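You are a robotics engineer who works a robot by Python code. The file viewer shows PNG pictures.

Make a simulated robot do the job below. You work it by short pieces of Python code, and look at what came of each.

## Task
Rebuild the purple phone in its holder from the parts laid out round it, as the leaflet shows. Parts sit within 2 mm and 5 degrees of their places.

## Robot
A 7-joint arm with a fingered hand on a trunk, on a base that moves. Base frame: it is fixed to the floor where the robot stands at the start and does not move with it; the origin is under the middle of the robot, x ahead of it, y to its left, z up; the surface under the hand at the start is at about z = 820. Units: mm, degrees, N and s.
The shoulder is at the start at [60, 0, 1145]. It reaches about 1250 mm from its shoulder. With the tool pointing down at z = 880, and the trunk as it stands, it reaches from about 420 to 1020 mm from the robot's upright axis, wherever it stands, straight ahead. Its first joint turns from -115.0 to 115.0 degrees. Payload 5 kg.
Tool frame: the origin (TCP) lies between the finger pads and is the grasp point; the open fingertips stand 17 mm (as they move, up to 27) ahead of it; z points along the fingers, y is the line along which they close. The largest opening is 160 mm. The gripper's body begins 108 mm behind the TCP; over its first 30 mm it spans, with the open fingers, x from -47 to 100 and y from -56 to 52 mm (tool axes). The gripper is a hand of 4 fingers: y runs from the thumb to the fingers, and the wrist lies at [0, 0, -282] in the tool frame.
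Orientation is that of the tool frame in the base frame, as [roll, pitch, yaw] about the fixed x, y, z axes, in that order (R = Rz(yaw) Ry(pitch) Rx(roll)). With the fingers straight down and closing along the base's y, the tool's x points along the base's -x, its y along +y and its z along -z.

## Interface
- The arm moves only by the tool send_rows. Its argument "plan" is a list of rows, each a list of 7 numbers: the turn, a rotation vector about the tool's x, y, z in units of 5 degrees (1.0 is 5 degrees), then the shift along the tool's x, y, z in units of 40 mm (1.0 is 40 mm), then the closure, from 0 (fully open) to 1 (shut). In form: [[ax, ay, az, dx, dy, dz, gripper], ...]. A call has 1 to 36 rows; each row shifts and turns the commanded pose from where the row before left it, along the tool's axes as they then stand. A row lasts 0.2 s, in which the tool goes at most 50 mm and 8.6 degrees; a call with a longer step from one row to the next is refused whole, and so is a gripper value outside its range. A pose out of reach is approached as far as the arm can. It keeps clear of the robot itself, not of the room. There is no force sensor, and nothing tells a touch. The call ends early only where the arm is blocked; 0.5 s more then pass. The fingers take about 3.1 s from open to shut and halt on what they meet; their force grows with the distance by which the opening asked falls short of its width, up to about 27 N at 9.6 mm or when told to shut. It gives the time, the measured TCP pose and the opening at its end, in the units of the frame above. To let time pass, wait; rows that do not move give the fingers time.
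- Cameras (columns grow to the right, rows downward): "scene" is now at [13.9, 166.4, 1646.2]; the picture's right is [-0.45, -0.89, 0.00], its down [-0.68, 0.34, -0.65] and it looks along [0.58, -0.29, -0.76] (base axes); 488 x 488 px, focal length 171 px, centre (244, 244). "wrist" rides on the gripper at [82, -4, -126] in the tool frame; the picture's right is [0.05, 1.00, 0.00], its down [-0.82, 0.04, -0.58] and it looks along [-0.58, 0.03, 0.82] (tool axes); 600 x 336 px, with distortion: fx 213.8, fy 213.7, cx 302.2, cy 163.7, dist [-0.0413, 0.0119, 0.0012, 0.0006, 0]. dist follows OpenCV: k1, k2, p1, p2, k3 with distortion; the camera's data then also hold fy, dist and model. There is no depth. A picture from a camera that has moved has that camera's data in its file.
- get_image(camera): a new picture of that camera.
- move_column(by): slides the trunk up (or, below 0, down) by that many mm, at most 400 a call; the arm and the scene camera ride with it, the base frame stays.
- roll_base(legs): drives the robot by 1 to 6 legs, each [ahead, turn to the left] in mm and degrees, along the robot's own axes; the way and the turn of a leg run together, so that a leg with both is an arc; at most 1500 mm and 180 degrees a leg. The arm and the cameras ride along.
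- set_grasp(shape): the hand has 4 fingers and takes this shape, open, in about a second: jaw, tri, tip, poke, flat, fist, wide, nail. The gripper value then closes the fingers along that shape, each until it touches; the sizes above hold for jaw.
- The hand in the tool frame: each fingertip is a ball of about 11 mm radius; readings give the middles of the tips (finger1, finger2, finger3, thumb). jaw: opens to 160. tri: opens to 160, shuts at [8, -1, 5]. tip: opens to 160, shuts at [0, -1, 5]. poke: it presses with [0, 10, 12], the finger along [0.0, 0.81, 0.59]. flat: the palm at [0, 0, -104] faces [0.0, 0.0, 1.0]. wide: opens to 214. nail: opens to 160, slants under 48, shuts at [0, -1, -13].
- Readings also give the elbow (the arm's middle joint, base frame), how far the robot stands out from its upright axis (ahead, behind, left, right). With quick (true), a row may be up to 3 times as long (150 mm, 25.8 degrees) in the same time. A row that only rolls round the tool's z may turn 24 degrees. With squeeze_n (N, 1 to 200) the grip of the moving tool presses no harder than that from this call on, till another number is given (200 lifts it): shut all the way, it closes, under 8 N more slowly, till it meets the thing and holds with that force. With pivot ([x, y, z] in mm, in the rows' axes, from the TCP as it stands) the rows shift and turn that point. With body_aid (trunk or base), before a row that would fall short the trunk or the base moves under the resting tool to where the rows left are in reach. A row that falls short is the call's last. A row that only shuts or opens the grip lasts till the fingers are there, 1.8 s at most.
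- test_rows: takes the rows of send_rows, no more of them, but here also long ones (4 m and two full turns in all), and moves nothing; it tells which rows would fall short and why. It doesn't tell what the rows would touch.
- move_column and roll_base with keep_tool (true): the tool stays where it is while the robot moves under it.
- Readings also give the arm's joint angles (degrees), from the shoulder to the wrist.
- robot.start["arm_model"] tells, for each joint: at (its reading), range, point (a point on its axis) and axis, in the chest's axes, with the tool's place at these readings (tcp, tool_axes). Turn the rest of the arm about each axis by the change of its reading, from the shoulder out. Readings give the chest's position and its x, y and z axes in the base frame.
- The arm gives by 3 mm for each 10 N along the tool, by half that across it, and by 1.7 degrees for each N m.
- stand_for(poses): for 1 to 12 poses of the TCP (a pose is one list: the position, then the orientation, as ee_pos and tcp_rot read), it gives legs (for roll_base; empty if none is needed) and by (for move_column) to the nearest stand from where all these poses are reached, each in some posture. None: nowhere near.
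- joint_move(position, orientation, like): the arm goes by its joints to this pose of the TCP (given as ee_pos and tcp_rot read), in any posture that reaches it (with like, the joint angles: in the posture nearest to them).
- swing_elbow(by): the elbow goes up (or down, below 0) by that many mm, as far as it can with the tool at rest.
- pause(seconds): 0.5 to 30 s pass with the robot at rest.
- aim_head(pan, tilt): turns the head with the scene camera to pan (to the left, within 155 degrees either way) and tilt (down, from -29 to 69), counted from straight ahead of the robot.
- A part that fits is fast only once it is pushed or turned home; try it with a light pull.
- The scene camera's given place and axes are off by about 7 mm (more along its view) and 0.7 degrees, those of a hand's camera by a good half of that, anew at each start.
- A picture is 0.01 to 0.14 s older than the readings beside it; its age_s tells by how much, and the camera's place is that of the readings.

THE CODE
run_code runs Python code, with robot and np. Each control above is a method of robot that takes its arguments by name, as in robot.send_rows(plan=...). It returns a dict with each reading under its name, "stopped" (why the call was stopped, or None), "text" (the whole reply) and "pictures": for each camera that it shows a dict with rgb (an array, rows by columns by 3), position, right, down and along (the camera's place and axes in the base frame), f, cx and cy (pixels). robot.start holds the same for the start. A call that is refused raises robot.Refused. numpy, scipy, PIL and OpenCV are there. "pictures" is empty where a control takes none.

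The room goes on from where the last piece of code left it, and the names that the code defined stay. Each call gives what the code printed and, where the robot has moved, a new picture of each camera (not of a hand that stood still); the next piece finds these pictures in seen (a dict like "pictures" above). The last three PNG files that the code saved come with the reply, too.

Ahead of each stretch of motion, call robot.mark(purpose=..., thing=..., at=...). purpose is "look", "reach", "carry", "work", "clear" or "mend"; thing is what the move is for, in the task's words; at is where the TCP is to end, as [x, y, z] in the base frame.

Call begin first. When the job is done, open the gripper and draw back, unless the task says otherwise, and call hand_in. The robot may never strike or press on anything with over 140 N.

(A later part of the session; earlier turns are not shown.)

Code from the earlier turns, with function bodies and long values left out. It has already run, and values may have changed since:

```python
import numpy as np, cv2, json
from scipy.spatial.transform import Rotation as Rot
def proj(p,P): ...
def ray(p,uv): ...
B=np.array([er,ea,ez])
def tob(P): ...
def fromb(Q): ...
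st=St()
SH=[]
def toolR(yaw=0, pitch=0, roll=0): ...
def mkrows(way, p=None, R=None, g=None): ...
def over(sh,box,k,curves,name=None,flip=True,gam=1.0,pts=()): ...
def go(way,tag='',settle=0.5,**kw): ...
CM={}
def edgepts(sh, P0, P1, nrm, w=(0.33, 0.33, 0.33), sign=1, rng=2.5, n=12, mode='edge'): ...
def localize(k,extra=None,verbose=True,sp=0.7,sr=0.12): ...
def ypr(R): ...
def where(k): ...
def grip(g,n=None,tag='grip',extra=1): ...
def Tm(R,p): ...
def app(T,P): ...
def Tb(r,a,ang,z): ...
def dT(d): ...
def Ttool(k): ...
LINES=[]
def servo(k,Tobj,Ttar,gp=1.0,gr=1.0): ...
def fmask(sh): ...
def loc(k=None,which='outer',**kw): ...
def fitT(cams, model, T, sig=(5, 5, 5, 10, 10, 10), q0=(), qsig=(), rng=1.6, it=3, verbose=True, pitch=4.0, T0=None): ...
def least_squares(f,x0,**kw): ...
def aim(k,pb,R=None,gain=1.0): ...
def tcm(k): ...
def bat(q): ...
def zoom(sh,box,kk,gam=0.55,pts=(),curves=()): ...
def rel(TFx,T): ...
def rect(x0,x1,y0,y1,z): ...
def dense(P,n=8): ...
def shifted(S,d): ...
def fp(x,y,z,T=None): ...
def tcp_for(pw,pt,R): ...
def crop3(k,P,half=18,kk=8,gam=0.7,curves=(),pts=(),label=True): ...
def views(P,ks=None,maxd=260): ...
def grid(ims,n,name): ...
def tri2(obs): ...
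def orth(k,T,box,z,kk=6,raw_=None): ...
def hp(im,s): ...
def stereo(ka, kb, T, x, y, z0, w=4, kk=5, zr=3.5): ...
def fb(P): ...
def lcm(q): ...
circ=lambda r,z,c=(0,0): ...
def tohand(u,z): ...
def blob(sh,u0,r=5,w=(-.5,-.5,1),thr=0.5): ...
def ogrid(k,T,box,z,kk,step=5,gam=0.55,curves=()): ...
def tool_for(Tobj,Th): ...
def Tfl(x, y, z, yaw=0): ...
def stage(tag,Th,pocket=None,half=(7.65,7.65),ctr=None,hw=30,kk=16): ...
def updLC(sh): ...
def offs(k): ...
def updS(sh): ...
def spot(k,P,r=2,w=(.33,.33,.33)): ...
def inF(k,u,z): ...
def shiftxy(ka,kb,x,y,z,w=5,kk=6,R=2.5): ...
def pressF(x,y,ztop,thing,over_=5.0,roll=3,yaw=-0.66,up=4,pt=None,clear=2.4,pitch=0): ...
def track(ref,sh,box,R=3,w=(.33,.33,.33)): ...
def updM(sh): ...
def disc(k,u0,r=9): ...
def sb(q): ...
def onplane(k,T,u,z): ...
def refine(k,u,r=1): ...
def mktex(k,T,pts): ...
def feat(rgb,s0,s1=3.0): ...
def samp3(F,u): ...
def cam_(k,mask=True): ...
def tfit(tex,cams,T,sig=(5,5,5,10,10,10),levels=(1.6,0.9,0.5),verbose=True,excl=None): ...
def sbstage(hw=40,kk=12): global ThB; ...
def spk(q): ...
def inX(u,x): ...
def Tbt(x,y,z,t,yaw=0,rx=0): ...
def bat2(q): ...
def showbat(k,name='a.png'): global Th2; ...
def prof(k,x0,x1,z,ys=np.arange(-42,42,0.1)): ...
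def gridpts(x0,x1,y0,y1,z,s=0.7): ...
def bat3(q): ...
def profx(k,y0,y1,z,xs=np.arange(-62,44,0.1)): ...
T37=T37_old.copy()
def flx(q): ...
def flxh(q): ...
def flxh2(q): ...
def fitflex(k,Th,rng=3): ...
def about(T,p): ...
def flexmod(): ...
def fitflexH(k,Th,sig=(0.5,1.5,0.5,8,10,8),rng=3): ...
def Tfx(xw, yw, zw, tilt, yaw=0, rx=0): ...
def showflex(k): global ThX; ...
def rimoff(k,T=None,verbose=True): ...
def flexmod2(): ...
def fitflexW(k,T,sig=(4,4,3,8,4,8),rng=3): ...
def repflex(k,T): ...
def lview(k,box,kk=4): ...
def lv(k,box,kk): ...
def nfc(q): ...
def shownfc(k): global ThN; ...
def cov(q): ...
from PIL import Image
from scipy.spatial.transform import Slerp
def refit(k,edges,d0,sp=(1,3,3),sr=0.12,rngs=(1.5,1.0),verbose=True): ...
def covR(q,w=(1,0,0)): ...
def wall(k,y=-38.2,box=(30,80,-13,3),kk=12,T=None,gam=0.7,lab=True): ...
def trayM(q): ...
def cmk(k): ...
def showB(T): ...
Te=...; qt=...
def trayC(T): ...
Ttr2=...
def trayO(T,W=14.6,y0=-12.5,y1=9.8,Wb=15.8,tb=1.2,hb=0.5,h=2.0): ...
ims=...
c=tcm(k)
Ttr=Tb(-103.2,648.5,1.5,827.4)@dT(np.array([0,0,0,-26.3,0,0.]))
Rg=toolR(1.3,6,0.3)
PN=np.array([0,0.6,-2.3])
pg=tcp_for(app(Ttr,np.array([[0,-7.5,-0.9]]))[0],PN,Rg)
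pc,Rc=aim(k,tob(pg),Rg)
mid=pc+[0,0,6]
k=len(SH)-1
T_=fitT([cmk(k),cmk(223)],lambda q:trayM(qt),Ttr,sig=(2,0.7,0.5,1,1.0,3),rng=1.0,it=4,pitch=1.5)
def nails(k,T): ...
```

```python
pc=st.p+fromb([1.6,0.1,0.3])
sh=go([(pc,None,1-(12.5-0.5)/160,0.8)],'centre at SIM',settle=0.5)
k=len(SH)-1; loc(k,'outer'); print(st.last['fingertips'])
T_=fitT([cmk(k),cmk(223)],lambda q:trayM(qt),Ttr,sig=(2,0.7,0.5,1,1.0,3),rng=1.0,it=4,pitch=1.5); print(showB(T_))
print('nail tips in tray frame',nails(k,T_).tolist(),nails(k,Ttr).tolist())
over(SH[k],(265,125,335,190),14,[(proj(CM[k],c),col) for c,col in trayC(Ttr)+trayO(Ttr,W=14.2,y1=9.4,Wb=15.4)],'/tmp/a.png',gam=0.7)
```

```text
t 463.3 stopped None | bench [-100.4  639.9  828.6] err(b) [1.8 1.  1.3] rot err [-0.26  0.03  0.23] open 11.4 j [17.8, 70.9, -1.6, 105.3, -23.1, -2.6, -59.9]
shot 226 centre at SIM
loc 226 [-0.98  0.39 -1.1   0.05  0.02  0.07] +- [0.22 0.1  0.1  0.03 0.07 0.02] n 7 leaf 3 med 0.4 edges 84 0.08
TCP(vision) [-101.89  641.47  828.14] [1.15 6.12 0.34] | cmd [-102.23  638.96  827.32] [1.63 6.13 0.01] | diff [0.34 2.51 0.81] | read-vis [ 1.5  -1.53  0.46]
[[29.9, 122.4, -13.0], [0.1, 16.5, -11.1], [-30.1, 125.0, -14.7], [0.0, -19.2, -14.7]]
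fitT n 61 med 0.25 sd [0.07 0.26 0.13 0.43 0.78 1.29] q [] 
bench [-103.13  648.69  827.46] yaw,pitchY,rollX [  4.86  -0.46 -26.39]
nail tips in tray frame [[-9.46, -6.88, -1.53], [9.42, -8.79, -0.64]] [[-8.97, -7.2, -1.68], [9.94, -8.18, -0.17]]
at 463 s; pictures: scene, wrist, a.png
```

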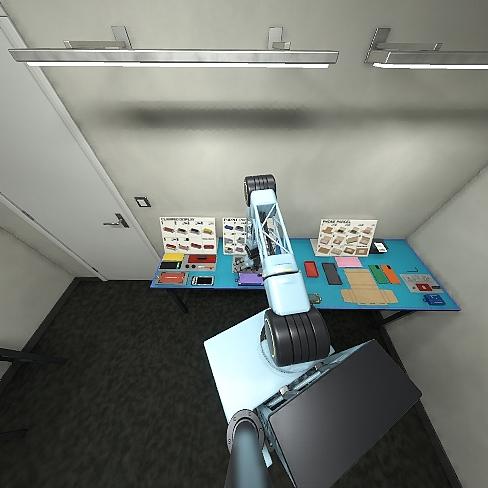

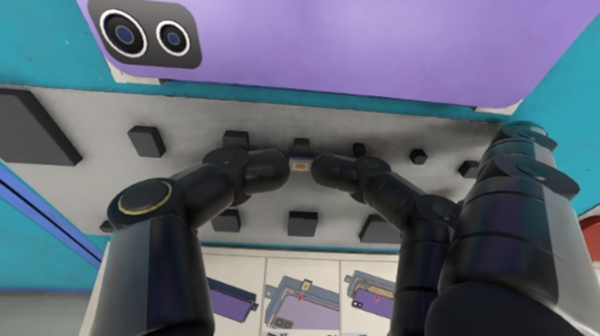

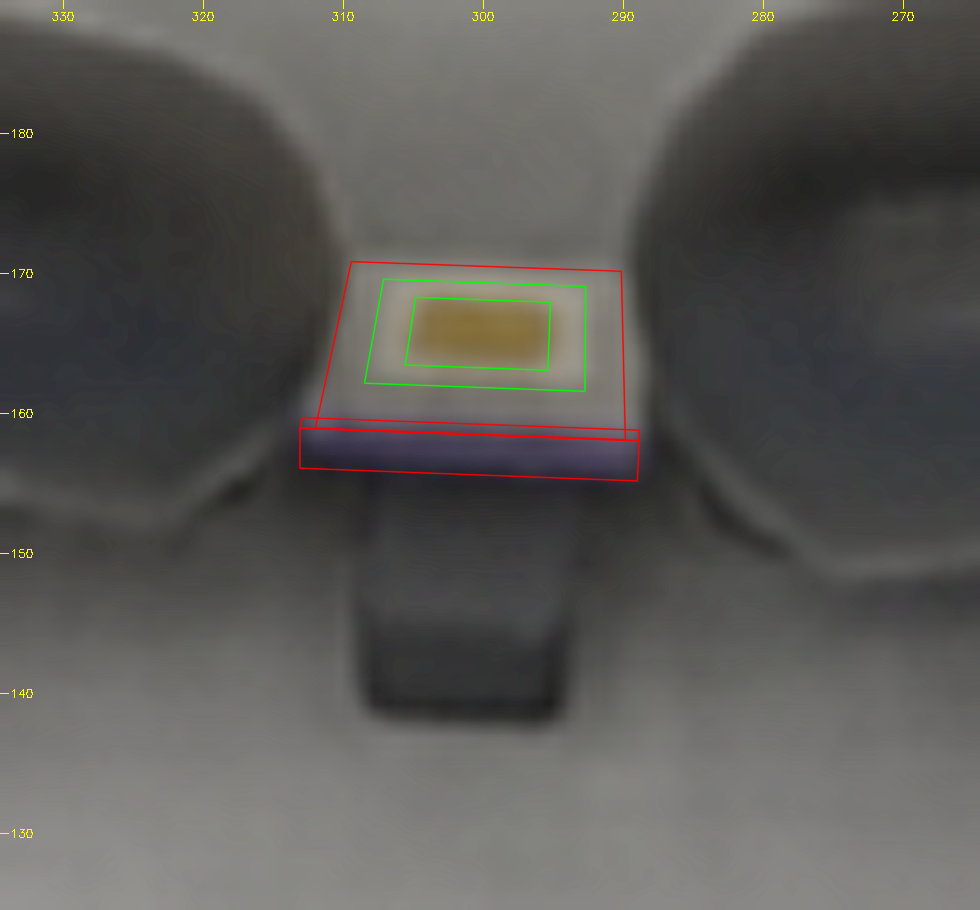

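```python
sh=grip(1-(4.0-0.5)/160,1.5,'pinch SIM',2)
k=len(SH)-1; loc(k,'outer')
T_=fitT([cmk(k)],lambda q:trayM(qt),Ttr,sig=(2,0.7,0.5,3,2.0,3),rng=1.0,it=4,pitch=1.5); print(showB(T_))
over(SH[k],(265,125,335,190),14,[(proj(CM[k],c),col) for c,col in trayC(Ttr)+trayO(Ttr,W=14.2,y1=9.4,Wb=15.4)],'/tmp/a.png',gam=0.7)
```

```text
t 464.5 stopped None | bench [-100.3  640.1  828.7] err(b) [1.9 1.1 1.4] rot err [-0.26  0.03  0.23] open 7.8 j [17.8, 70.9, -1.6, 105.3, -23.1, -2.6, -59.9]
tips [[29.9, 118.0, -8.8], [-0.5, 13.1, -12.0], [-29.8, 120.4, -10.7], [0.5, -18.1, -13.9]]
shot 227 pinch SIM
loc 227 [-0.89  0.34 -1.05  0.03 -0.02  0.06] +- [0.22 0.1  0.09 0.03 0.07 0.03] n 6 leaf 3 med 0.39 edges 79 0.09
TCP(vision) [-101.81  641.54  828.19] [1.15 6.14 0.3 ] | cmd [-102.23  638.96  827.32] [1.63 6.13 0.01] | diff [0.42 2.58 0.86] | read-vis [ 1.47 -1.46  0.51]
fitT n 7 med 0.09 sd [2.   0.62 0.26 0.69 1.77 2.87] q [] 
bench [-103.25  648.91  827.61] yaw,pitchY,rollX [  1.81  -0.14 -25.59]
at 465 s; pictures: scene, wrist, a.png
```

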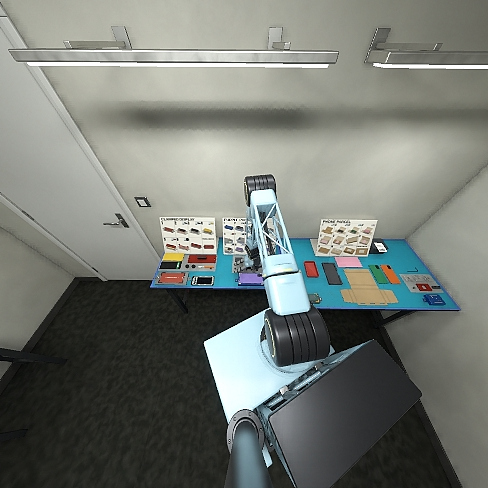

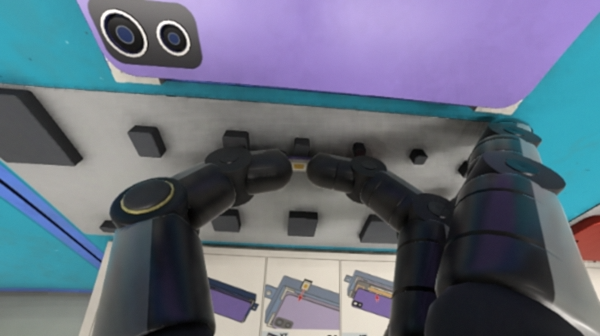

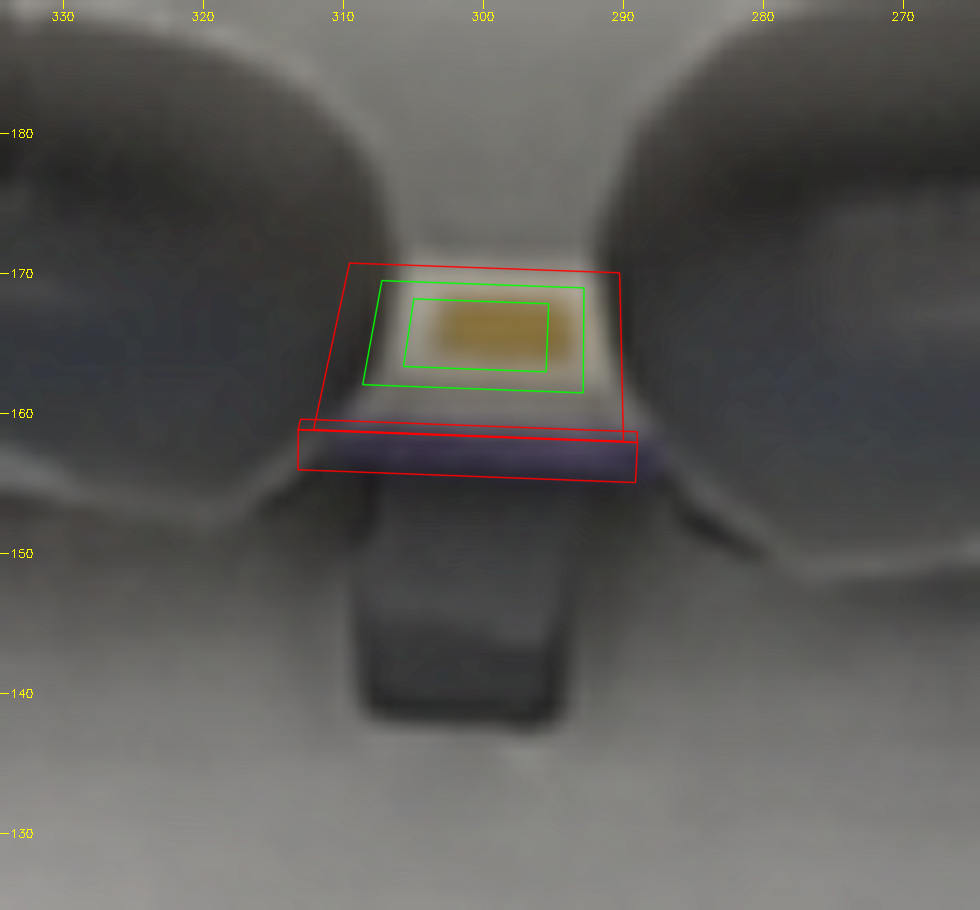

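```python
pS=fp(53.8,-55,-5.5)
robot.mark(purpose='carry',thing='SIM tray',at=[float(v) for v in pS])
sh=go([(st.p+[0,0,3],None,None,1.5),(st.p+[0,0,9],None,None,3)],'lift SIM',settle=0.5)
k=len(SH)-1; loc(k,'outer'); print(st.last['fingertips'])
a=[over(SH[kk],(275,140,325,185),13,[],gam=0.6) for kk in (227,k)]
grid(a,2,'/tmp/a.png')
```

```text
t 466.1 stopped None | bench [-100.3  640.7  836.3] err(b) [ 1.9  1.7 -0. ] rot err [-0.26  0.03  0.23] open 7.5 j [18.0, 70.0, -1.4, 105.8, -23.3, -2.1, -59.9]
shot 228 lift SIM
loc 228 [ 0.47  0.27  0.79  0.16 -0.02  0.11] +- [0.24 0.1  0.09 0.03 0.08 0.03] n 6 leaf 3 med 0.48 edges 79 0.08
TCP(vision) [-101.37  642.45  836.68] [1.15 6.08 0.32] | cmd [-102.23  638.96  836.32] [1.63 6.13 0.01] | diff [0.86 3.49 0.35] | read-vis [ 1.07 -1.79 -0.38]
[[30.6, 116.3, -7.2], [-0.5, 13.1, -12.0], [-29.8, 120.4, -10.7], [-0.1, -16.9, -14.2]]
at 466 s; pictures: scene, wrist, a.png
```

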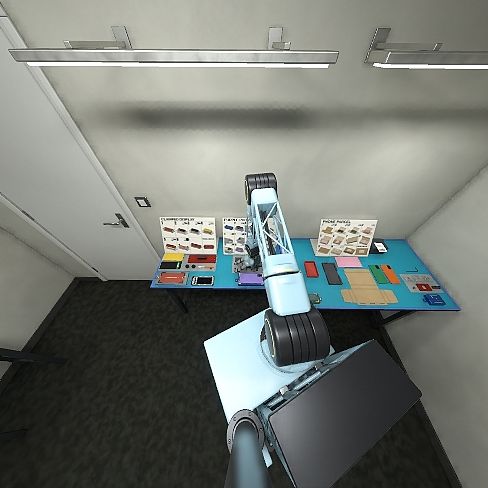

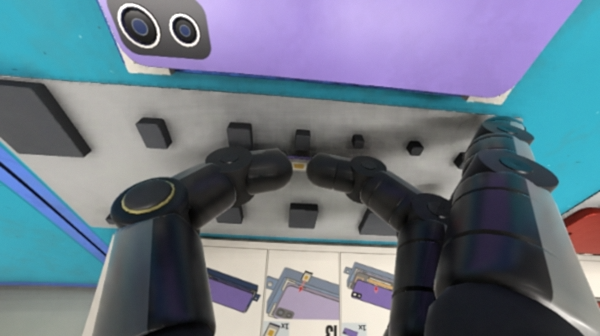

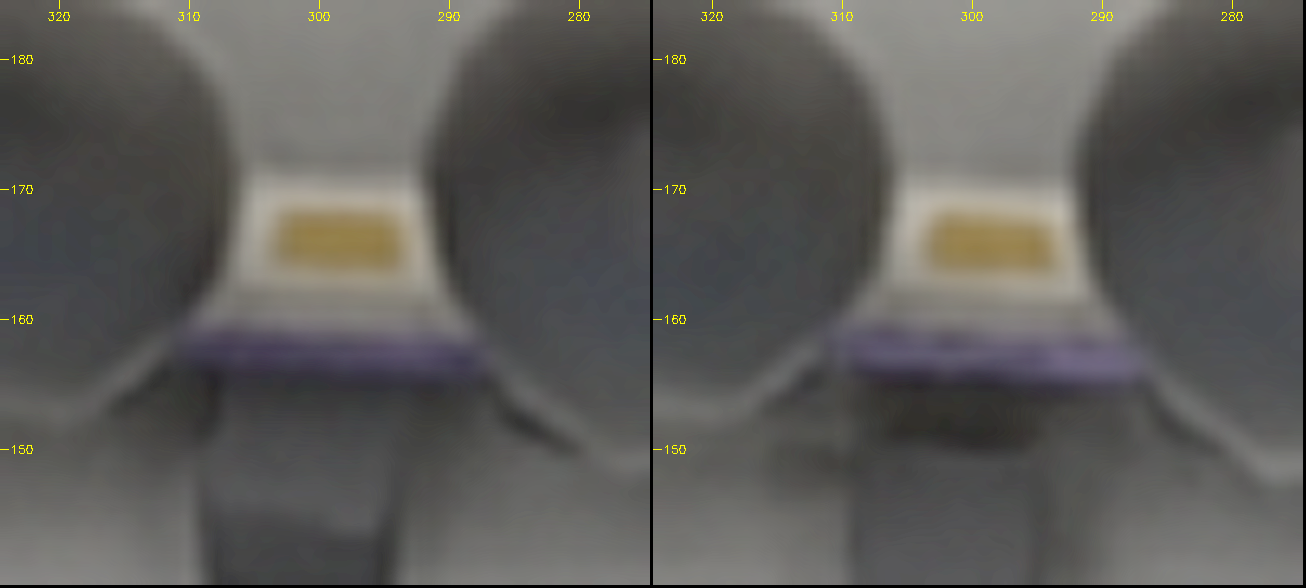

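```python
def trayH(q):
    cx_,cy_,kx,ky=qt; S_=lambda a,b,n,sg,w:(np.array(a,float),np.array(b,float),np.array(n,float),sg,w)
    G=(.33,.33,.33); Bl=(-0.5,-0.3,1)
    return [S_([cx_,-3,0],[cx_,3,0],[1,0,0],1,Bl),S_([-cx_,-3,0],[-cx_,3,0],[-1,0,0],1,Bl),S_([-2.4,cy_,0],[2.4,cy_,0],[0,1,0],1,Bl),S_([-2.4,-cy_,0],[2.4,-cy_,0],[0,-1,0],1,Bl),
            S_([-5,-12.5,0.5],[5,-12.5,0.5],[0,1,0],1,(0,1,-0.7))]
def tcn(k): c=tcm(k); c['mask']=None; return c
Th0=np.linalg.inv(Ttool(226))@Ttr
for kk in (225,226):
    T_=fitT([tcn(kk)],trayH,np.linalg.inv(Ttool(kk))@Ttr,sig=(2,0.3,1,2,1.0,1.5),rng=1.6,it=3,pitch=1.0,verbose=2); print(kk,showB(Ttool(kk)@T_))
Th0=Th0@dT(np.array([1.3,0,0,0,0,0.]))
def showH(T):
    e=Rot.from_matrix((toolR(0,0,0).T@B.T).T@T[:3,:3]).as_euler('ZYX',degrees=True); return 'tool pos %s  yaw,pitchY,rollX %s tip %s'%(T[:3,3].round(2),e.round(2),app(T,np.array([[0,9.4,-0.5]]))[0].round(2))
for kk in (227,228):
    ThS=fitT([tcn(kk)],trayH,Th0,sig=(2,0.3,1,2,1.0,1.5),rng=1.6,it=3,pitch=1.0,verbose=2); print(kk,showH(ThS))
over(SH[228],(275,140,325,185),18,[(proj(tcm(228),c),col) for c,col in trayC(ThS)+trayO(ThS,W=14.2,y1=9.4,Wb=15.4)],'/tmp/a.png',gam=0.6)
YW=-38.2
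def Tslot(depth,dx=0,dz=0,tilt=0,yaw=0):
    # tray pose with its tip 'depth' mm inside the wall
    R=Tfl(0,0,0,yaw)[:3,:3]@Rot.from_euler('x',tilt,degrees=True).as_matrix()
    return Tm(R,fp(53.8+dx,YW+depth,-5.5+dz)-R@np.array([0,9.4,-0.5]))
Tt=tool_for(Tslot(-4,0,17),ThS); print(tob(Tt[:3,3]),ypr(Tt[:3,:3]))
k=228; pT=Tt[:3,3]+offs(k); RT=Tt[:3,:3]@Ttool(k)[:3,:3].T@SH[k]['cR']
sl=Slerp([0,1],Rot.from_matrix([st.R,RT])); p0=st.p.copy(); way=[]; N=24
for i in range(1,N+1):
    u=i/N; uz=min(1,u/0.33); hz=uz*uz*(3-2*uz)
    v=np.clip((u-0.1)/0.8,0,1); hv=v*v*(3-2*v)
    w_=np.clip((u-0.72)/0.28,0,1); hw=w_*w_*(3-2*w_)
    p=p0+(pT-p0)*hv; p[2]=p0[2]+(886-p0[2])*hz-(886-pT[2])*hw
    way.append((p,sl(hv).as_matrix(),None,50,8.5))
rows,_,_,_=mkrows(way); print(len(rows))
Ti_=np.linalg.inv(T37)
for w in way[::2]:
    T_=Tm(w[1],w[0]-offs(k)); P=app(Ti_@T_,np.array([[30.6,116,-7.2],[-30,120,-10.7],[0,-17,-14.2],list(app(ThS,np.array([[0,9.4,-1.]]))[0])])); print(tob(w[0]).round(),P.round().tolist())
print(robot.test_rows(plan=rows)['text'])
```

```text
fitT n 30 med 0.08 sd [0.05 0.29 0.14 0.38 0.77 1.08] q [] [(0, 0, -0.0), (0, 1, -0.0), (0, 2, -0.1), (0, 3, -0.4), (0, 4, -0.0)]
225 bench [-102.99  648.49  827.33] yaw,pitchY,rollX [  1.27   0.39 -25.93]
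fitT n 30 med 0.09 sd [0.05 0.29 0.14 0.38 0.78 1.08] q [] [(0, 0, -0.0), (0, 1, -0.0), (0, 2, -0.1), (0, 3, -0.4), (0, 4, -0.1)]
226 bench [-102.98  648.57  827.47] yaw,pitchY,rollX [  1.21   0.52 -25.64]
fitT n 30 med 0.06 sd [0.05 0.29 0.14 0.38 0.77 1.08] q [] [(0, 0, -0.0), (0, 1, -0.0), (0, 2, -0.1), (0, 3, -0.4), (0, 4, -0.1)]
227 tool pos [-7.04 -0.12  1.36]  yaw,pitchY,rollX [  0.45  -0.05 -31.24] tip [-14.82  -0.06   6.66]
fitT n 30 med 0.11 sd [0.05 0.29 0.14 0.41 0.78 1.11] q [] [(0, 0, -0.0), (0, 1, -0.0), (0, 2, -0.1), (0, 3, -0.4), (0, 4, -0.0)]
228 tool pos [-6.92 -0.09  1.54]  yaw,pitchY,rollX [  0.34   0.52 -32.04] tip [-14.62   0.     6.95]
[-57.04359187 485.52104244 865.61163982] [-1.09705023 32.04508584 -0.30644271]
24
[-102.  639.  839.] [[-107.0, 62.0, -14.0], [-114.0, 122.0, -4.0], [24.0, 97.0, -3.0], [7.0, 113.0, -23.0]]
[-102.  639.  852.] [[-107.0, 62.0, 0.0], [-114.0, 121.0, 10.0], [25.0, 97.0, 10.0], [7.0, 113.0, -9.0]]
[-100.  631.  871.] [[-105.0, 55.0, 18.0], [-111.0, 114.0, 29.0], [27.0, 89.0, 29.0], [9.0, 105.0, 9.0]]
[-96. 616. 884.] [[-101.0, 40.0, 30.0], [-107.0, 99.0, 43.0], [31.0, 74.0, 42.0], [14.0, 91.0, 23.0]]
[-90. 596. 886.] [[-95.0, 21.0, 29.0], [-101.0, 79.0, 46.0], [37.0, 53.0, 44.0], [20.0, 71.0, 26.0]]
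[-84. 573. 886.] [[-88.0, -2.0, 27.0], [-94.0, 55.0, 48.0], [44.0, 28.0, 44.0], [27.0, 48.0, 27.0]]
[-77. 548. 886.] [[-81.0, -25.0, 25.0], [-87.0, 30.0, 50.0], [51.0, 3.0, 44.0], [34.0, 24.0, 29.0]]
[-70. 525. 886.] [[-75.0, -47.0, 22.0], [-79.0, 6.0, 51.0], [58.0, -21.0, 43.0], [41.0, 1.0, 30.0]]
[-64. 505. 886.] [[-69.0, -66.0, 21.0], [-73.0, -15.0, 52.0], [64.0, -42.0, 43.0], [47.0, -19.0, 31.0]]
[-60. 490. 883.] [[-65.0, -80.0, 16.0], [-69.0, -30.0, 50.0], [68.0, -58.0, 39.0], [51.0, -34.0, 28.0]]
[-58. 482. 874.] [[-62.0, -87.0, 7.0], [-67.0, -37.0, 42.0], [70.0, -65.0, 31.0], [54.0, -42.0, 20.0]]
[-58. 482. 867.] [[-62.0, -87.0, -1.0], [-67.0, -38.0, 34.0], [70.0, -66.0, 23.0], [54.0, -42.0, 12.0]]
every row is in reach
fingertips at the last pose, as now bent (base frame): [[485.0, -49.0, 854.0], [457.0, -149.0, 876.0], [530.0, -66.0, 890.0], [442.0, -176.0, 878.0]]
at 466 s; pictures: scene, wrist, a.png
```

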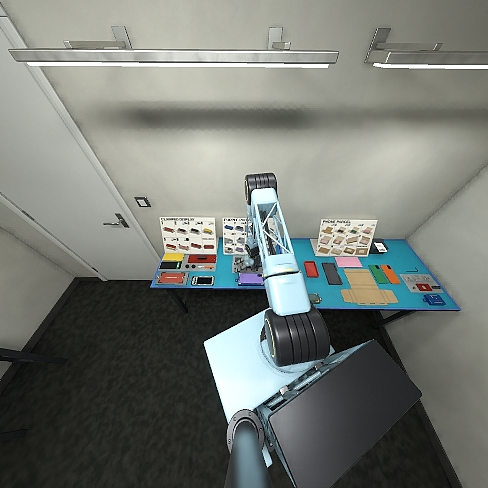

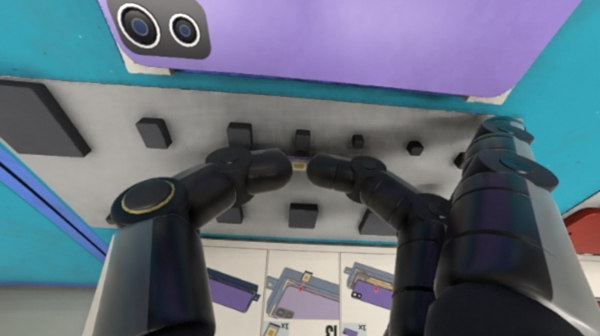

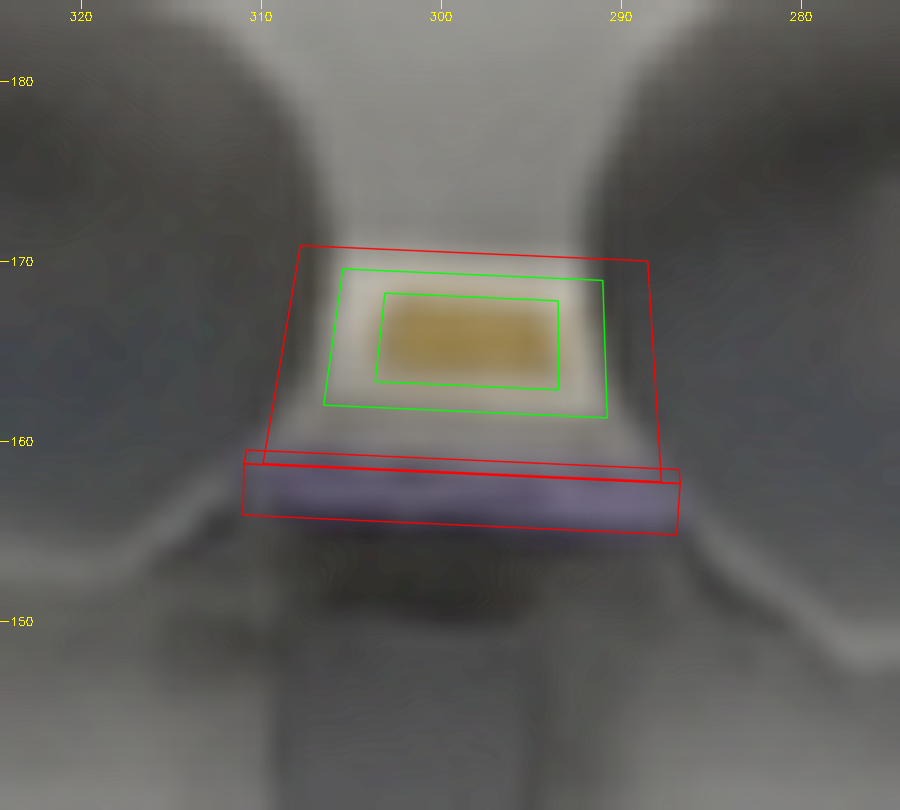

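```python
sh=go(way,'SIM before slot',settle=0.5)
k=len(SH)-1; loc(k,'outer'); print(st.last['fingertips'])
T_=fitT([tcn(k)],trayH,ThS,sig=(2,0.3,1,2,1.0,1.5),rng=1.6,it=3,pitch=1.0,verbose=2); print(showH(T_))
Image.fromarray(SH[k]['rgb']).resize((1200,672),Image.LANCZOS).save('/tmp/w.png')
over(SH[k],(265,125,335,190),14,[],'/tmp/a.png',gam=0.7)
Image.fromarray(wall(k,box=(25,85,-13,3),kk=20)).save('/tmp/b.png')
```

```text
t 471.9 stopped None | bench [-54.8 483.3 866.2] err(b) [3.1 1.3 0.9] rot err [ 0.07 -0.    0.07] open 7.5 j [-0.2, 79.3, -13.8, 136.1, 1.9, -63.6, -63.0]
shot 229 SIM before slot
loc 229 [ 0.95 -1.29  1.24 -0.28  0.04  0.11] +- [0.42 0.17 0.28 0.03 0.06 0.02] n 53 leaf 53 med 0.1 edges 150 0.18
TCP(vision) [-59.28 486.53 865.42] [-0.56 32.44 -0.7 ] | cmd [-57.91 482.04 865.26] [-0.52 32.09 -0.87] | diff [-1.37  4.49  0.16] | read-vis [ 4.46 -3.21  0.78]
[[30.6, 116.3, -7.2], [-0.5, 13.1, -12.0], [-29.8, 120.4, -10.7], [-0.1, -16.9, -14.2]]
fitT n 30 med 0.08 sd [0.05 0.29 0.14 0.38 0.77 1.08] q [] [(0, 0, -0.1), (0, 1, -0.0), (0, 2, -0.1), (0, 3, -0.4), (0, 4, -0.0)]
tool pos [-6.75 -0.09  1.84]  yaw,pitchY,rollX [  1.55   0.77 -31.97] tip [-14.45   0.19   7.24]
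at 472 s; pictures: scene, wrist, w.png, a.png, b.png
```

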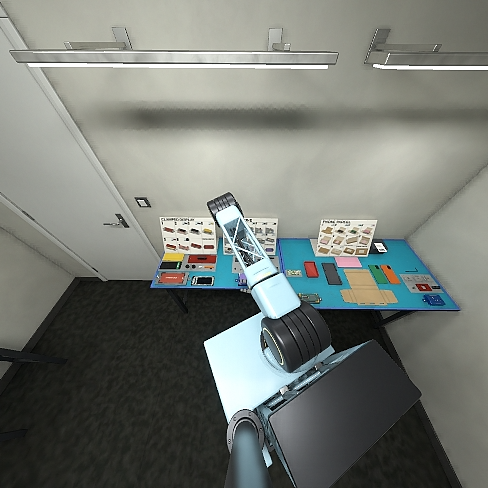

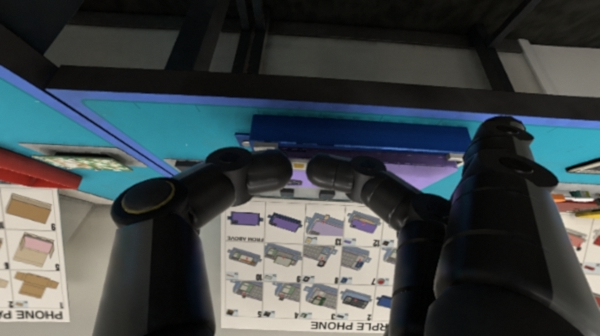

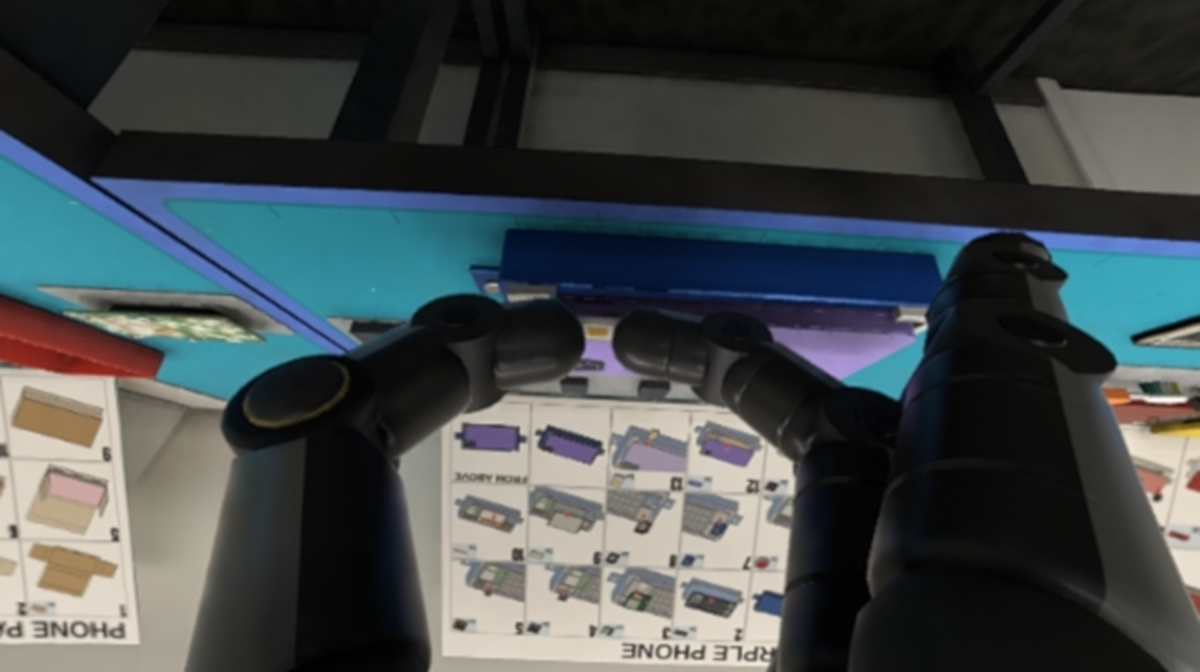

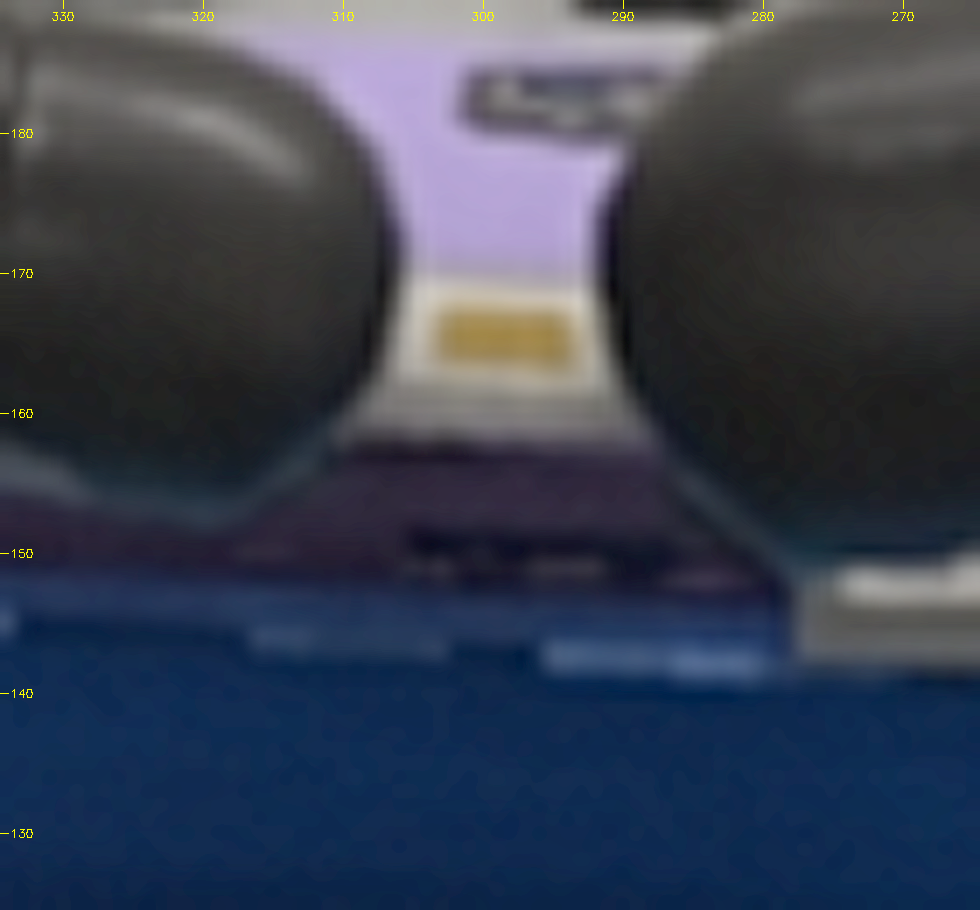

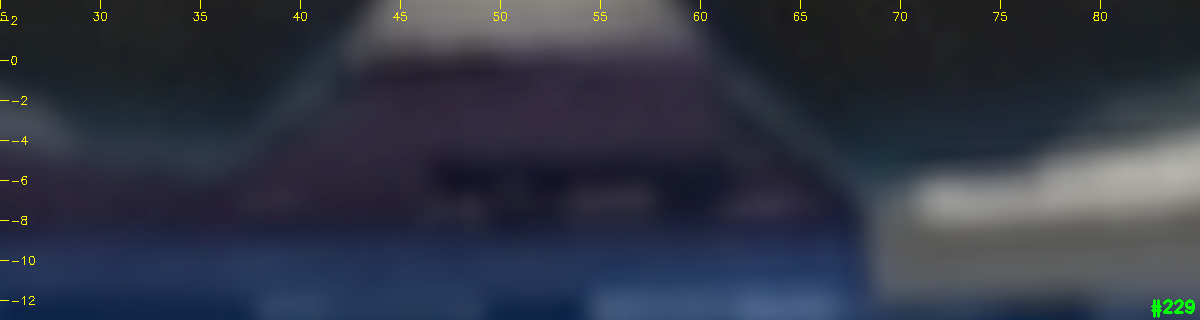

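```python
def hq(k,n=24):
    ims=[robot.get_image(camera='wrist')['pictures']['wrist']['rgb'].astype(np.float32) for i in range(n)]
    SH[k]['f32']=np.mean(ims,0); SH[k]['rgb']=np.clip(SH[k]['f32']+.5,0,255).astype(np.uint8); SH[k].pop('gray',None)
    for c in (CM[k],):
        c['rgb']=SH[k]['rgb']
k=229; hq(k)
F=SH[k]['f32']
im=np.clip((F[136:176,272:322]/110.)**0.8*255,0,255).astype(np.uint8)[::-1,::-1]
Image.fromarray(cv2.resize(im,None,fx=22,fy=22,interpolation=cv2.INTER_NEAREST)).save('/tmp/a.png')
np.set_printoptions(linewidth=250)
print('u',np.arange(314,279,-1))
for v in range(158,143,-1): print(v,F[v,314:279:-1].mean(1).round().astype(int))
```

```text
u [314 313 312 311 310 309 308 307 306 305 304 303 302 301 300 299 298 297 296 295 294 293 292 291 290 289 288 287 286 285 284 283 282 281 280]
158 [18 23 27 29 37 34 33 34 35 41 42 39 41 47 53 56 55 56 59 59 58 57 57 55 55 52 41 26 16 14 13 12 12 12 12]
157 [23 29 28 24 26 22 20 19 19 21 21 21 20 23 27 30 30 31 34 36 36 37 38 38 39 40 36 27 20 15 13 13 13 13 12]
156 [30 33 28 24 24 24 23 23 22 23 23 25 24 24 25 26 27 28 27 26 28 29 29 28 29 30 30 27 26 22 16 13 13 12 12]
155 [30 28 27 27 28 27 26 25 25 25 26 27 27 27 27 27 28 28 27 26 26 27 26 26 27 27 26 24 27 30 24 17 14 13 13]
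154 [25 26 28 28 28 27 26 25 26 26 27 27 28 28 28 28 28 29 28 28 27 28 27 27 27 28 27 24 23 28 29 24 19 15 14]
153 [25 26 26 27 27 26 26 26 26 26 26 27 28 28 28 28 28 28 28 28 28 28 28 27 28 28 28 25 22 20 25 27 24 19 16]
152 [25 25 25 25 25 25 25 24 23 20 20 22 22 23 22 22 23 24 25 25 25 25 25 25 25 25 25 24 23 20 20 23 25 24 21]
151 [25 23 23 23 23 23 23 23 20 14 11 13 14 15 16 14 15 15 16 16 16 16 16 18 18 18 19 19 21 23 21 20 22 25 25]
150 [25 22 21 21 21 20 20 21 20 17 14 15 14 16 17 13 11 12 16 16 17 16 16 14 13 14 14 15 18 21 21 19 18 20 24]
149 [20 20 19 19 19 18 19 19 22 24 22 25 20 16 16 15 15 19 26 27 27 28 26 17 13 13 13 16 20 23 25 23 21 18 20]
148 [23 23 23 22 22 21 21 22 22 22 21 23 19 16 15 16 17 20 23 24 24 24 22 18 16 16 16 22 28 31 32 30 26 21 19]
147 [33 32 30 30 29 28 28 28 28 26 25 26 25 23 23 23 23 24 25 25 25 24 24 23 21 21 21 23 24 24 25 24 23 21 20]
146 [35 35 35 34 33 32 33 34 33 32 32 32 33 33 33 33 32 31 32 32 31 31 32 32 30 30 31 31 31 30 30 28 27 27 27]
145 [40 39 37 35 35 34 36 36 36 35 35 35 35 35 35 35 35 35 35 35 35 35 36 37 36 36 37 38 39 39 38 37 35 35 35]
144 [45 44 40 37 37 37 37 37 37 37 38 37 32 31 32 32 33 33 36 43 45 45 44 43 43 43 43 44 46 45 43 42 41 40 39]
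at 472 s; pictures: a.png
```

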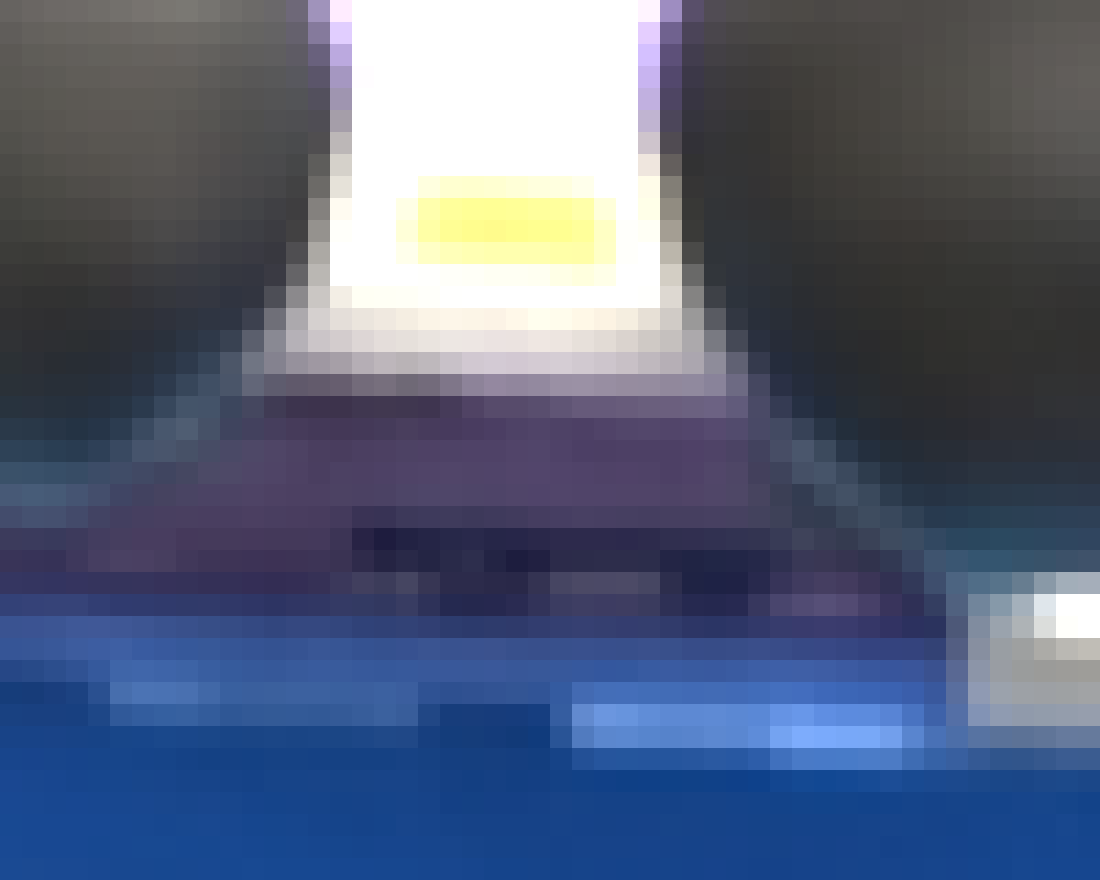

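```python
k=229
ex,ey,ez=T37[:3,0],T37[:3,1],T37[:3,2]
G_=(0,1,0)
raw_lines=[(fp(-80,-44.5,-34.9),fp(85,-44.5,-34.9),-ez,1,G_),
           (fp(89,-44.5,-32),fp(89,-44.5,-13),ex,1,G_),
           (fp(-89,-44.5,-32),fp(-89,-44.5,-13),-ex,1,G_),
           (fp(68.3,-43.6,-9),fp(68.3,-43.6,-6),ex,1,(1,0,0)),
           (fp(-70,-38,0.5),fp(-35,-38,0.5),ez,1,(1,0,0)),
           (fp(-60,-44.5,-9.3),fp(66,-44.5,-9.3),ez,1,(1,0.5,0))]
LOC2=[]
for P0,P1,nn,sg,w in raw_lines:
    for it in range(2):
        c=cmk(k); u=edgepts(c,P0,P1,nn,w=w,sign=sg,rng=3 if it==0 else 1.5,n=max(2,int(np.linalg.norm(P1-P0)/2.5)))
        if len(u)<2: print('none'); break
        d=(P1-P0)/np.linalg.norm(P1-P0); pn=np.cross(d,nn); v=ray(c,u); t_=((P0-c['position'])@pn)/(v@pn); Q=c['position']+v*t_[:,None]-P0
        s_,o_=Q@d,Q@nn
        if np.ptp(s_)>25: co=least_squares(lambda a:a[0]+a[1]*s_-o_,[0,0],loss='soft_l1',f_scale=0.15).x
        else: co=np.array([np.median(o_),0])
        L_=np.linalg.norm(P1-P0); P0,P1=P0+nn*co[0],P1+nn*(co[0]+co[1]*L_)
    else:
        print(len(u),app(np.linalg.inv(T37),np.array([P0,P1])).round(2).tolist(),np.std(co[0]+co[1]*s_-o_).round(2)); LOC2.append((P0,P1,nn,sg,w))
def onwall(k,uv,y=-38.2):
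    c=CM[k]; v=ray(c,np.array(uv,float)); t_=((fp(0,y,0)-c['position'])@ey)/(v@ey); return app(np.linalg.inv(T37),c['position']+v*t_[:,None]).round(2)
print(onwall(k,[[305.7,150.5],[286.4,150],[303,151.8],[289,151.4],[300,148.3],[290,148.0],[310,147.7],[295,149.5]]))
over(SH[k],(225,105,480,185),5,[(proj(CM[k],np.array(l[:2])),(0,255,0)) for l in LOC2],'/tmp/a.png',gam=0.55)
print(rel(T37,Ttool(k)@T_))
# interior: the cage seen before the main board went in
ims=[ogrid(kk,T37,(35,75,-42,-8),-5,11,step=5,gam=0.8) for kk in (35,37,34)]
grid(ims,3,'/tmp/b.png')
```

```text
66 [[-80.0, -44.5, -33.89], [85.0, -44.5, -33.21]] 0.12
7 [[90.36, -44.5, -32.0], [90.36, -44.5, -13.0]] 0.19
none
2 [[68.08, -43.6, -9.0], [68.08, -43.6, -6.0]] 0.06
14 [[-70.0, -38.0, 0.59], [-35.0, -38.0, 1.75]] 0.24
50 [[-60.0, -44.5, -10.47], [66.0, -44.5, -9.12]] 0.4
[[ 46.36 -38.2   -6.19]
 [ 61.42 -38.2   -5.69]
 [ 48.43 -38.2   -4.93]
 [ 59.32 -38.2   -4.61]
 [ 50.9  -38.2   -7.82]
 [ 58.73 -38.2   -7.6 ]
 [ 43.07 -38.2   -8.84]
 [ 54.75 -38.2   -6.54]]
in frame: [ 51.51 -50.62  11.52] ang [ 1.49 -0.89  0.33]
at 472 s; pictures: a.png, b.png
```

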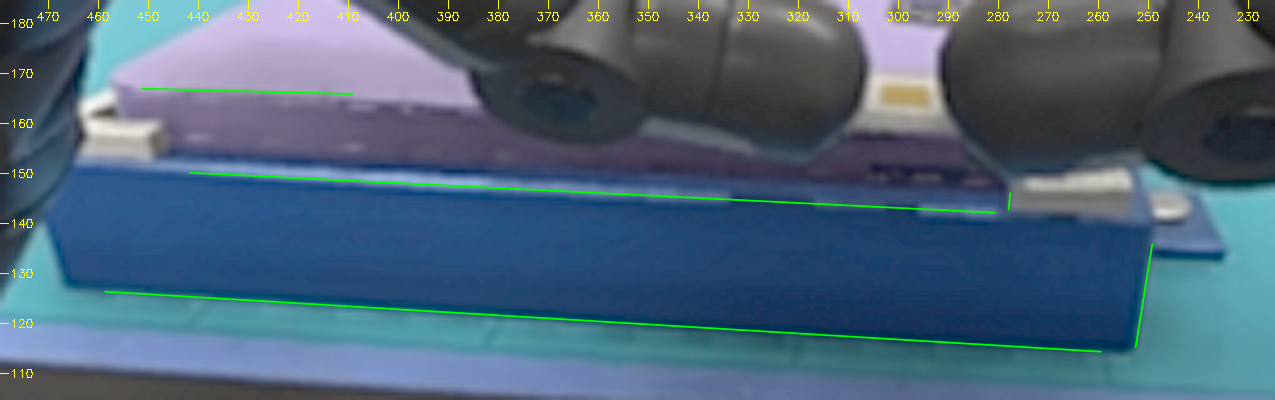

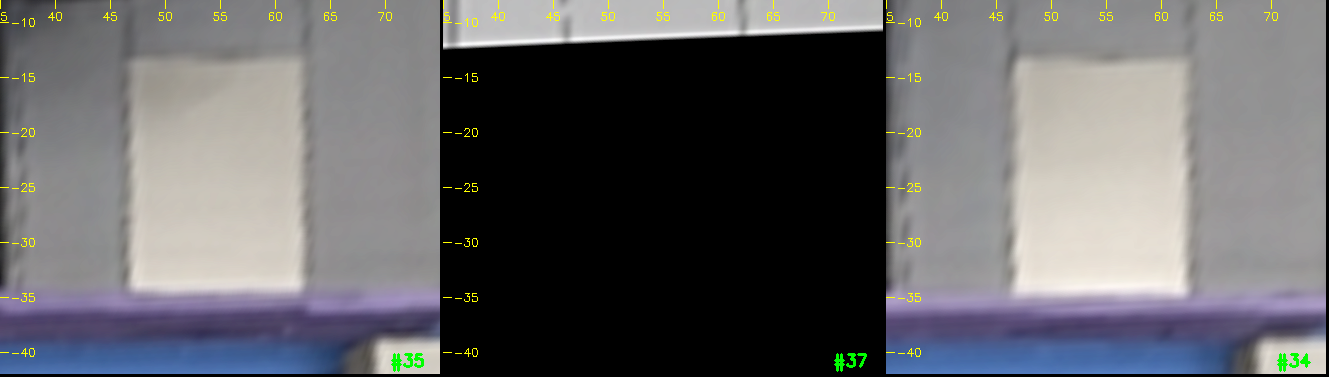

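```python
def vprof(k,u0=296,u1=302,v0=152,v1=180):
    F=SH[k].get('f32',SH[k]['rgb'].astype(np.float32)); P=F[v0:v1,u0:u1+1].mean(1)
    for v,p in list(zip(range(v0,v1),P))[::-1]: print(v,p.round().astype(int),'B-G',int(round(p[2]-p[1])))
vprof(229,v0=155,v1=176)
for T__,nm in ((ThS,'228'),(T_,'229')):
    print(nm,proj(tcm(229),app(T__,np.array([[0,9.4,0],[0,6.98,0],[0,4.54,0],[0,-4.54,0],[0,-6.98,0],[0,-12.5,0.5],[0,-13.7,0.5],[0,-13.7,-1.5]]))).round(2).tolist())
vprof(228,v0=152,v1=176)
```

```text
175 [163 142 205] B-G 63
174 [162 141 203] B-G 63
173 [160 140 201] B-G 61
172 [157 138 194] B-G 56
171 [152 136 178] B-G 42
170 [153 141 161] B-G 20
169 [169 158 155] B-G -3
168 [178 163 139] B-G -24
167 [155 132  89] B-G -43
166 [143 115  60] B-G -55
165 [137 110  55] B-G -55
164 [136 114  71] B-G -43
163 [145 131 104] B-G -27
162 [135 127 113] B-G -15
161 [111 106  99] B-G -7
160 [100  97  94] B-G -2
159 [85 80 85] B-G 4
158 [52 48 57] B-G 10
157 [27 22 35] B-G 13
156 [24 19 34] B-G 14
155 [26 21 36] B-G 15
228 [[298.17, 170.43], [298.24, 169.24], [298.3, 168.0], [298.57, 163.07], [298.65, 161.64], [298.8, 158.95], [298.84, 158.19], [298.97, 155.33]]
229 [[298.45, 170.02], [298.45, 168.81], [298.45, 167.57], [298.45, 162.59], [298.45, 161.15], [298.43, 158.43], [298.43, 157.66], [298.53, 154.81]]
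175 [90 89 84] B-G -5
174 [89 88 83] B-G -4
173 [87 86 81] B-G -5
172 [87 85 79] B-G -5
171 [96 93 86] B-G -7
170 [117 112 101] B-G -11
169 [138 129 110] B-G -19
168 [131 117  86] B-G -30
167 [116  96  55] B-G -41
166 [111  88  43] B-G -45
165 [107  85  43] B-G -42
164 [108  91  57] B-G -33
163 [115 104  82] B-G -22
162 [104  97  84] B-G -13
161 [90 86 77] B-G -8
160 [84 80 77] B-G -3
159 [70 65 70] B-G 5
158 [55 50 63] B-G 13
157 [49 44 60] B-G 16
156 [35 31 44] B-G 13
155 [22 20 26] B-G 6
154 [19 18 19] B-G 0
153 [19 18 17] B-G -1
152 [18 18 16] B-G -2
at 472 s; pictures: none, as the robot has not moved
```

```python
YW=-37.8
def Tslot(depth,dx=0,dz=0,tilt=0,yaw=0):
    R=Tfl(0,0,0,yaw)[:3,:3]@Rot.from_euler('x',tilt,degrees=True).as_matrix()
    return Tm(R,fp(54.0+dx,YW+depth,-6.3+dz)-R@np.array([0,9.4,-0.5]))
def trayrel(k,Th):
    T=Ttool(k)@Th; tip=app(np.linalg.inv(T37)@T,np.array([[0,9.4,-0.5]]))[0]
    print('tip: dx %.2f depth %.2f dz %.2f |'%(tip[0]-54.0,tip[1]-YW,tip[2]+6.3),rel(T37,T)); return T
def loc2(k,d0=None):
    SH[k]['mask']=fmask(SH[k]); localize(k,extra=LINES+LOC2+LOC2[1:3]*2); where(k)
k=229; Tc=trayrel(k,ThS)
pc,Rc=servo(k,Tc,Tslot(-3.0))
print(tob(pc),ypr(Rc),tob(pc-st.p))
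sh=go([(pc+[0,0,5],Rc,None,4),(pc,None,None,1.8)],'SIM at slot height',settle=0.5)
k=len(SH)-1; loc2(k); hq(k,16); Tc=trayrel(k,ThS)
def slotC(y=None): 
    y=YW if y is None else y
    return [(app(T37,np.array([[46.3,y,-4.9],[61.7,y,-4.9],[61.7,y,-7.7],[46.3,y,-7.7]])),(0,255,255))]
a=[over(SH[k],(278,148,320,190),15,cv_,gam=0.6) for cv_ in ([],[(proj(CM[k],c),col) for c,col in slotC()+trayO(Tc,W=14.2,y1=9.4,Wb=15.4)[:1]])]
grid(a,2,'/tmp/a.png'); vprof(k,v0=160,v1=181)
```

```text
tip: dx -2.55 depth -3.43 dz 17.71 | in frame: [ 51.5  -50.63  11.87] ang [ 0.33 -0.45  0.29]
[-55.48851463 482.45874686 847.65561844] [-1.05509427 31.69937237 -0.47375718] [  2.41700316   0.42325996 -17.60504329]
t 474.0 stopped None | bench [-54.3 483.  847.8] err(b) [1.2 0.5 0.1] rot err [-0.09  0.1   0.29] open 7.5 j [1.1, 81.5, -13.2, 133.8, 1.7, -63.4, -62.9]
shot 230 SIM at slot height
loc 230 [ 0.45  0.23  1.23 -0.05  0.01  0.04] +- [0.23 0.13 0.29 0.03 0.04 0.02] n 39 leaf 39 med 0.09 edges 181 0.16
TCP(vision) [-56.34 485.6  848.38] [-1.48 31.73 -0.13] | cmd [-55.49 482.46 847.66] [-1.06 31.7  -0.47] | diff [-0.85  3.14  0.73] | read-vis [ 2.01 -2.59 -0.58]
tip: dx 0.63 depth -4.34 dz 0.48 | in frame: [ 54.58 -51.54  -5.25] ang [-0.28  0.03 -0.42]
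180 [62 53 86] B-G 32
179 [36 31 56] B-G 25
178 [27 24 44] B-G 20
177 [22 21 38] B-G 17
176 [21 20 35] B-G 15
175 [19 18 31] B-G 13
174 [21 21 31] B-G 10
173 [29 28 36] B-G 7
172 [32 32 36] B-G 5
171 [43 42 45] B-G 3
170 [80 78 79] B-G 0
169 [121 117 111] B-G -6
168 [146 136 119] B-G -18
167 [133 116  81] B-G -34
166 [128 106  59] B-G -47
165 [127 104  57] B-G -47
164 [128 111  77] B-G -34
163 [139 130 114] B-G -16
162 [131 127 125] B-G -3
161 [107 106 111] B-G 4
160 [ 97  97 105] B-G 9
at 474 s; pictures: scene, wrist, a.png
```

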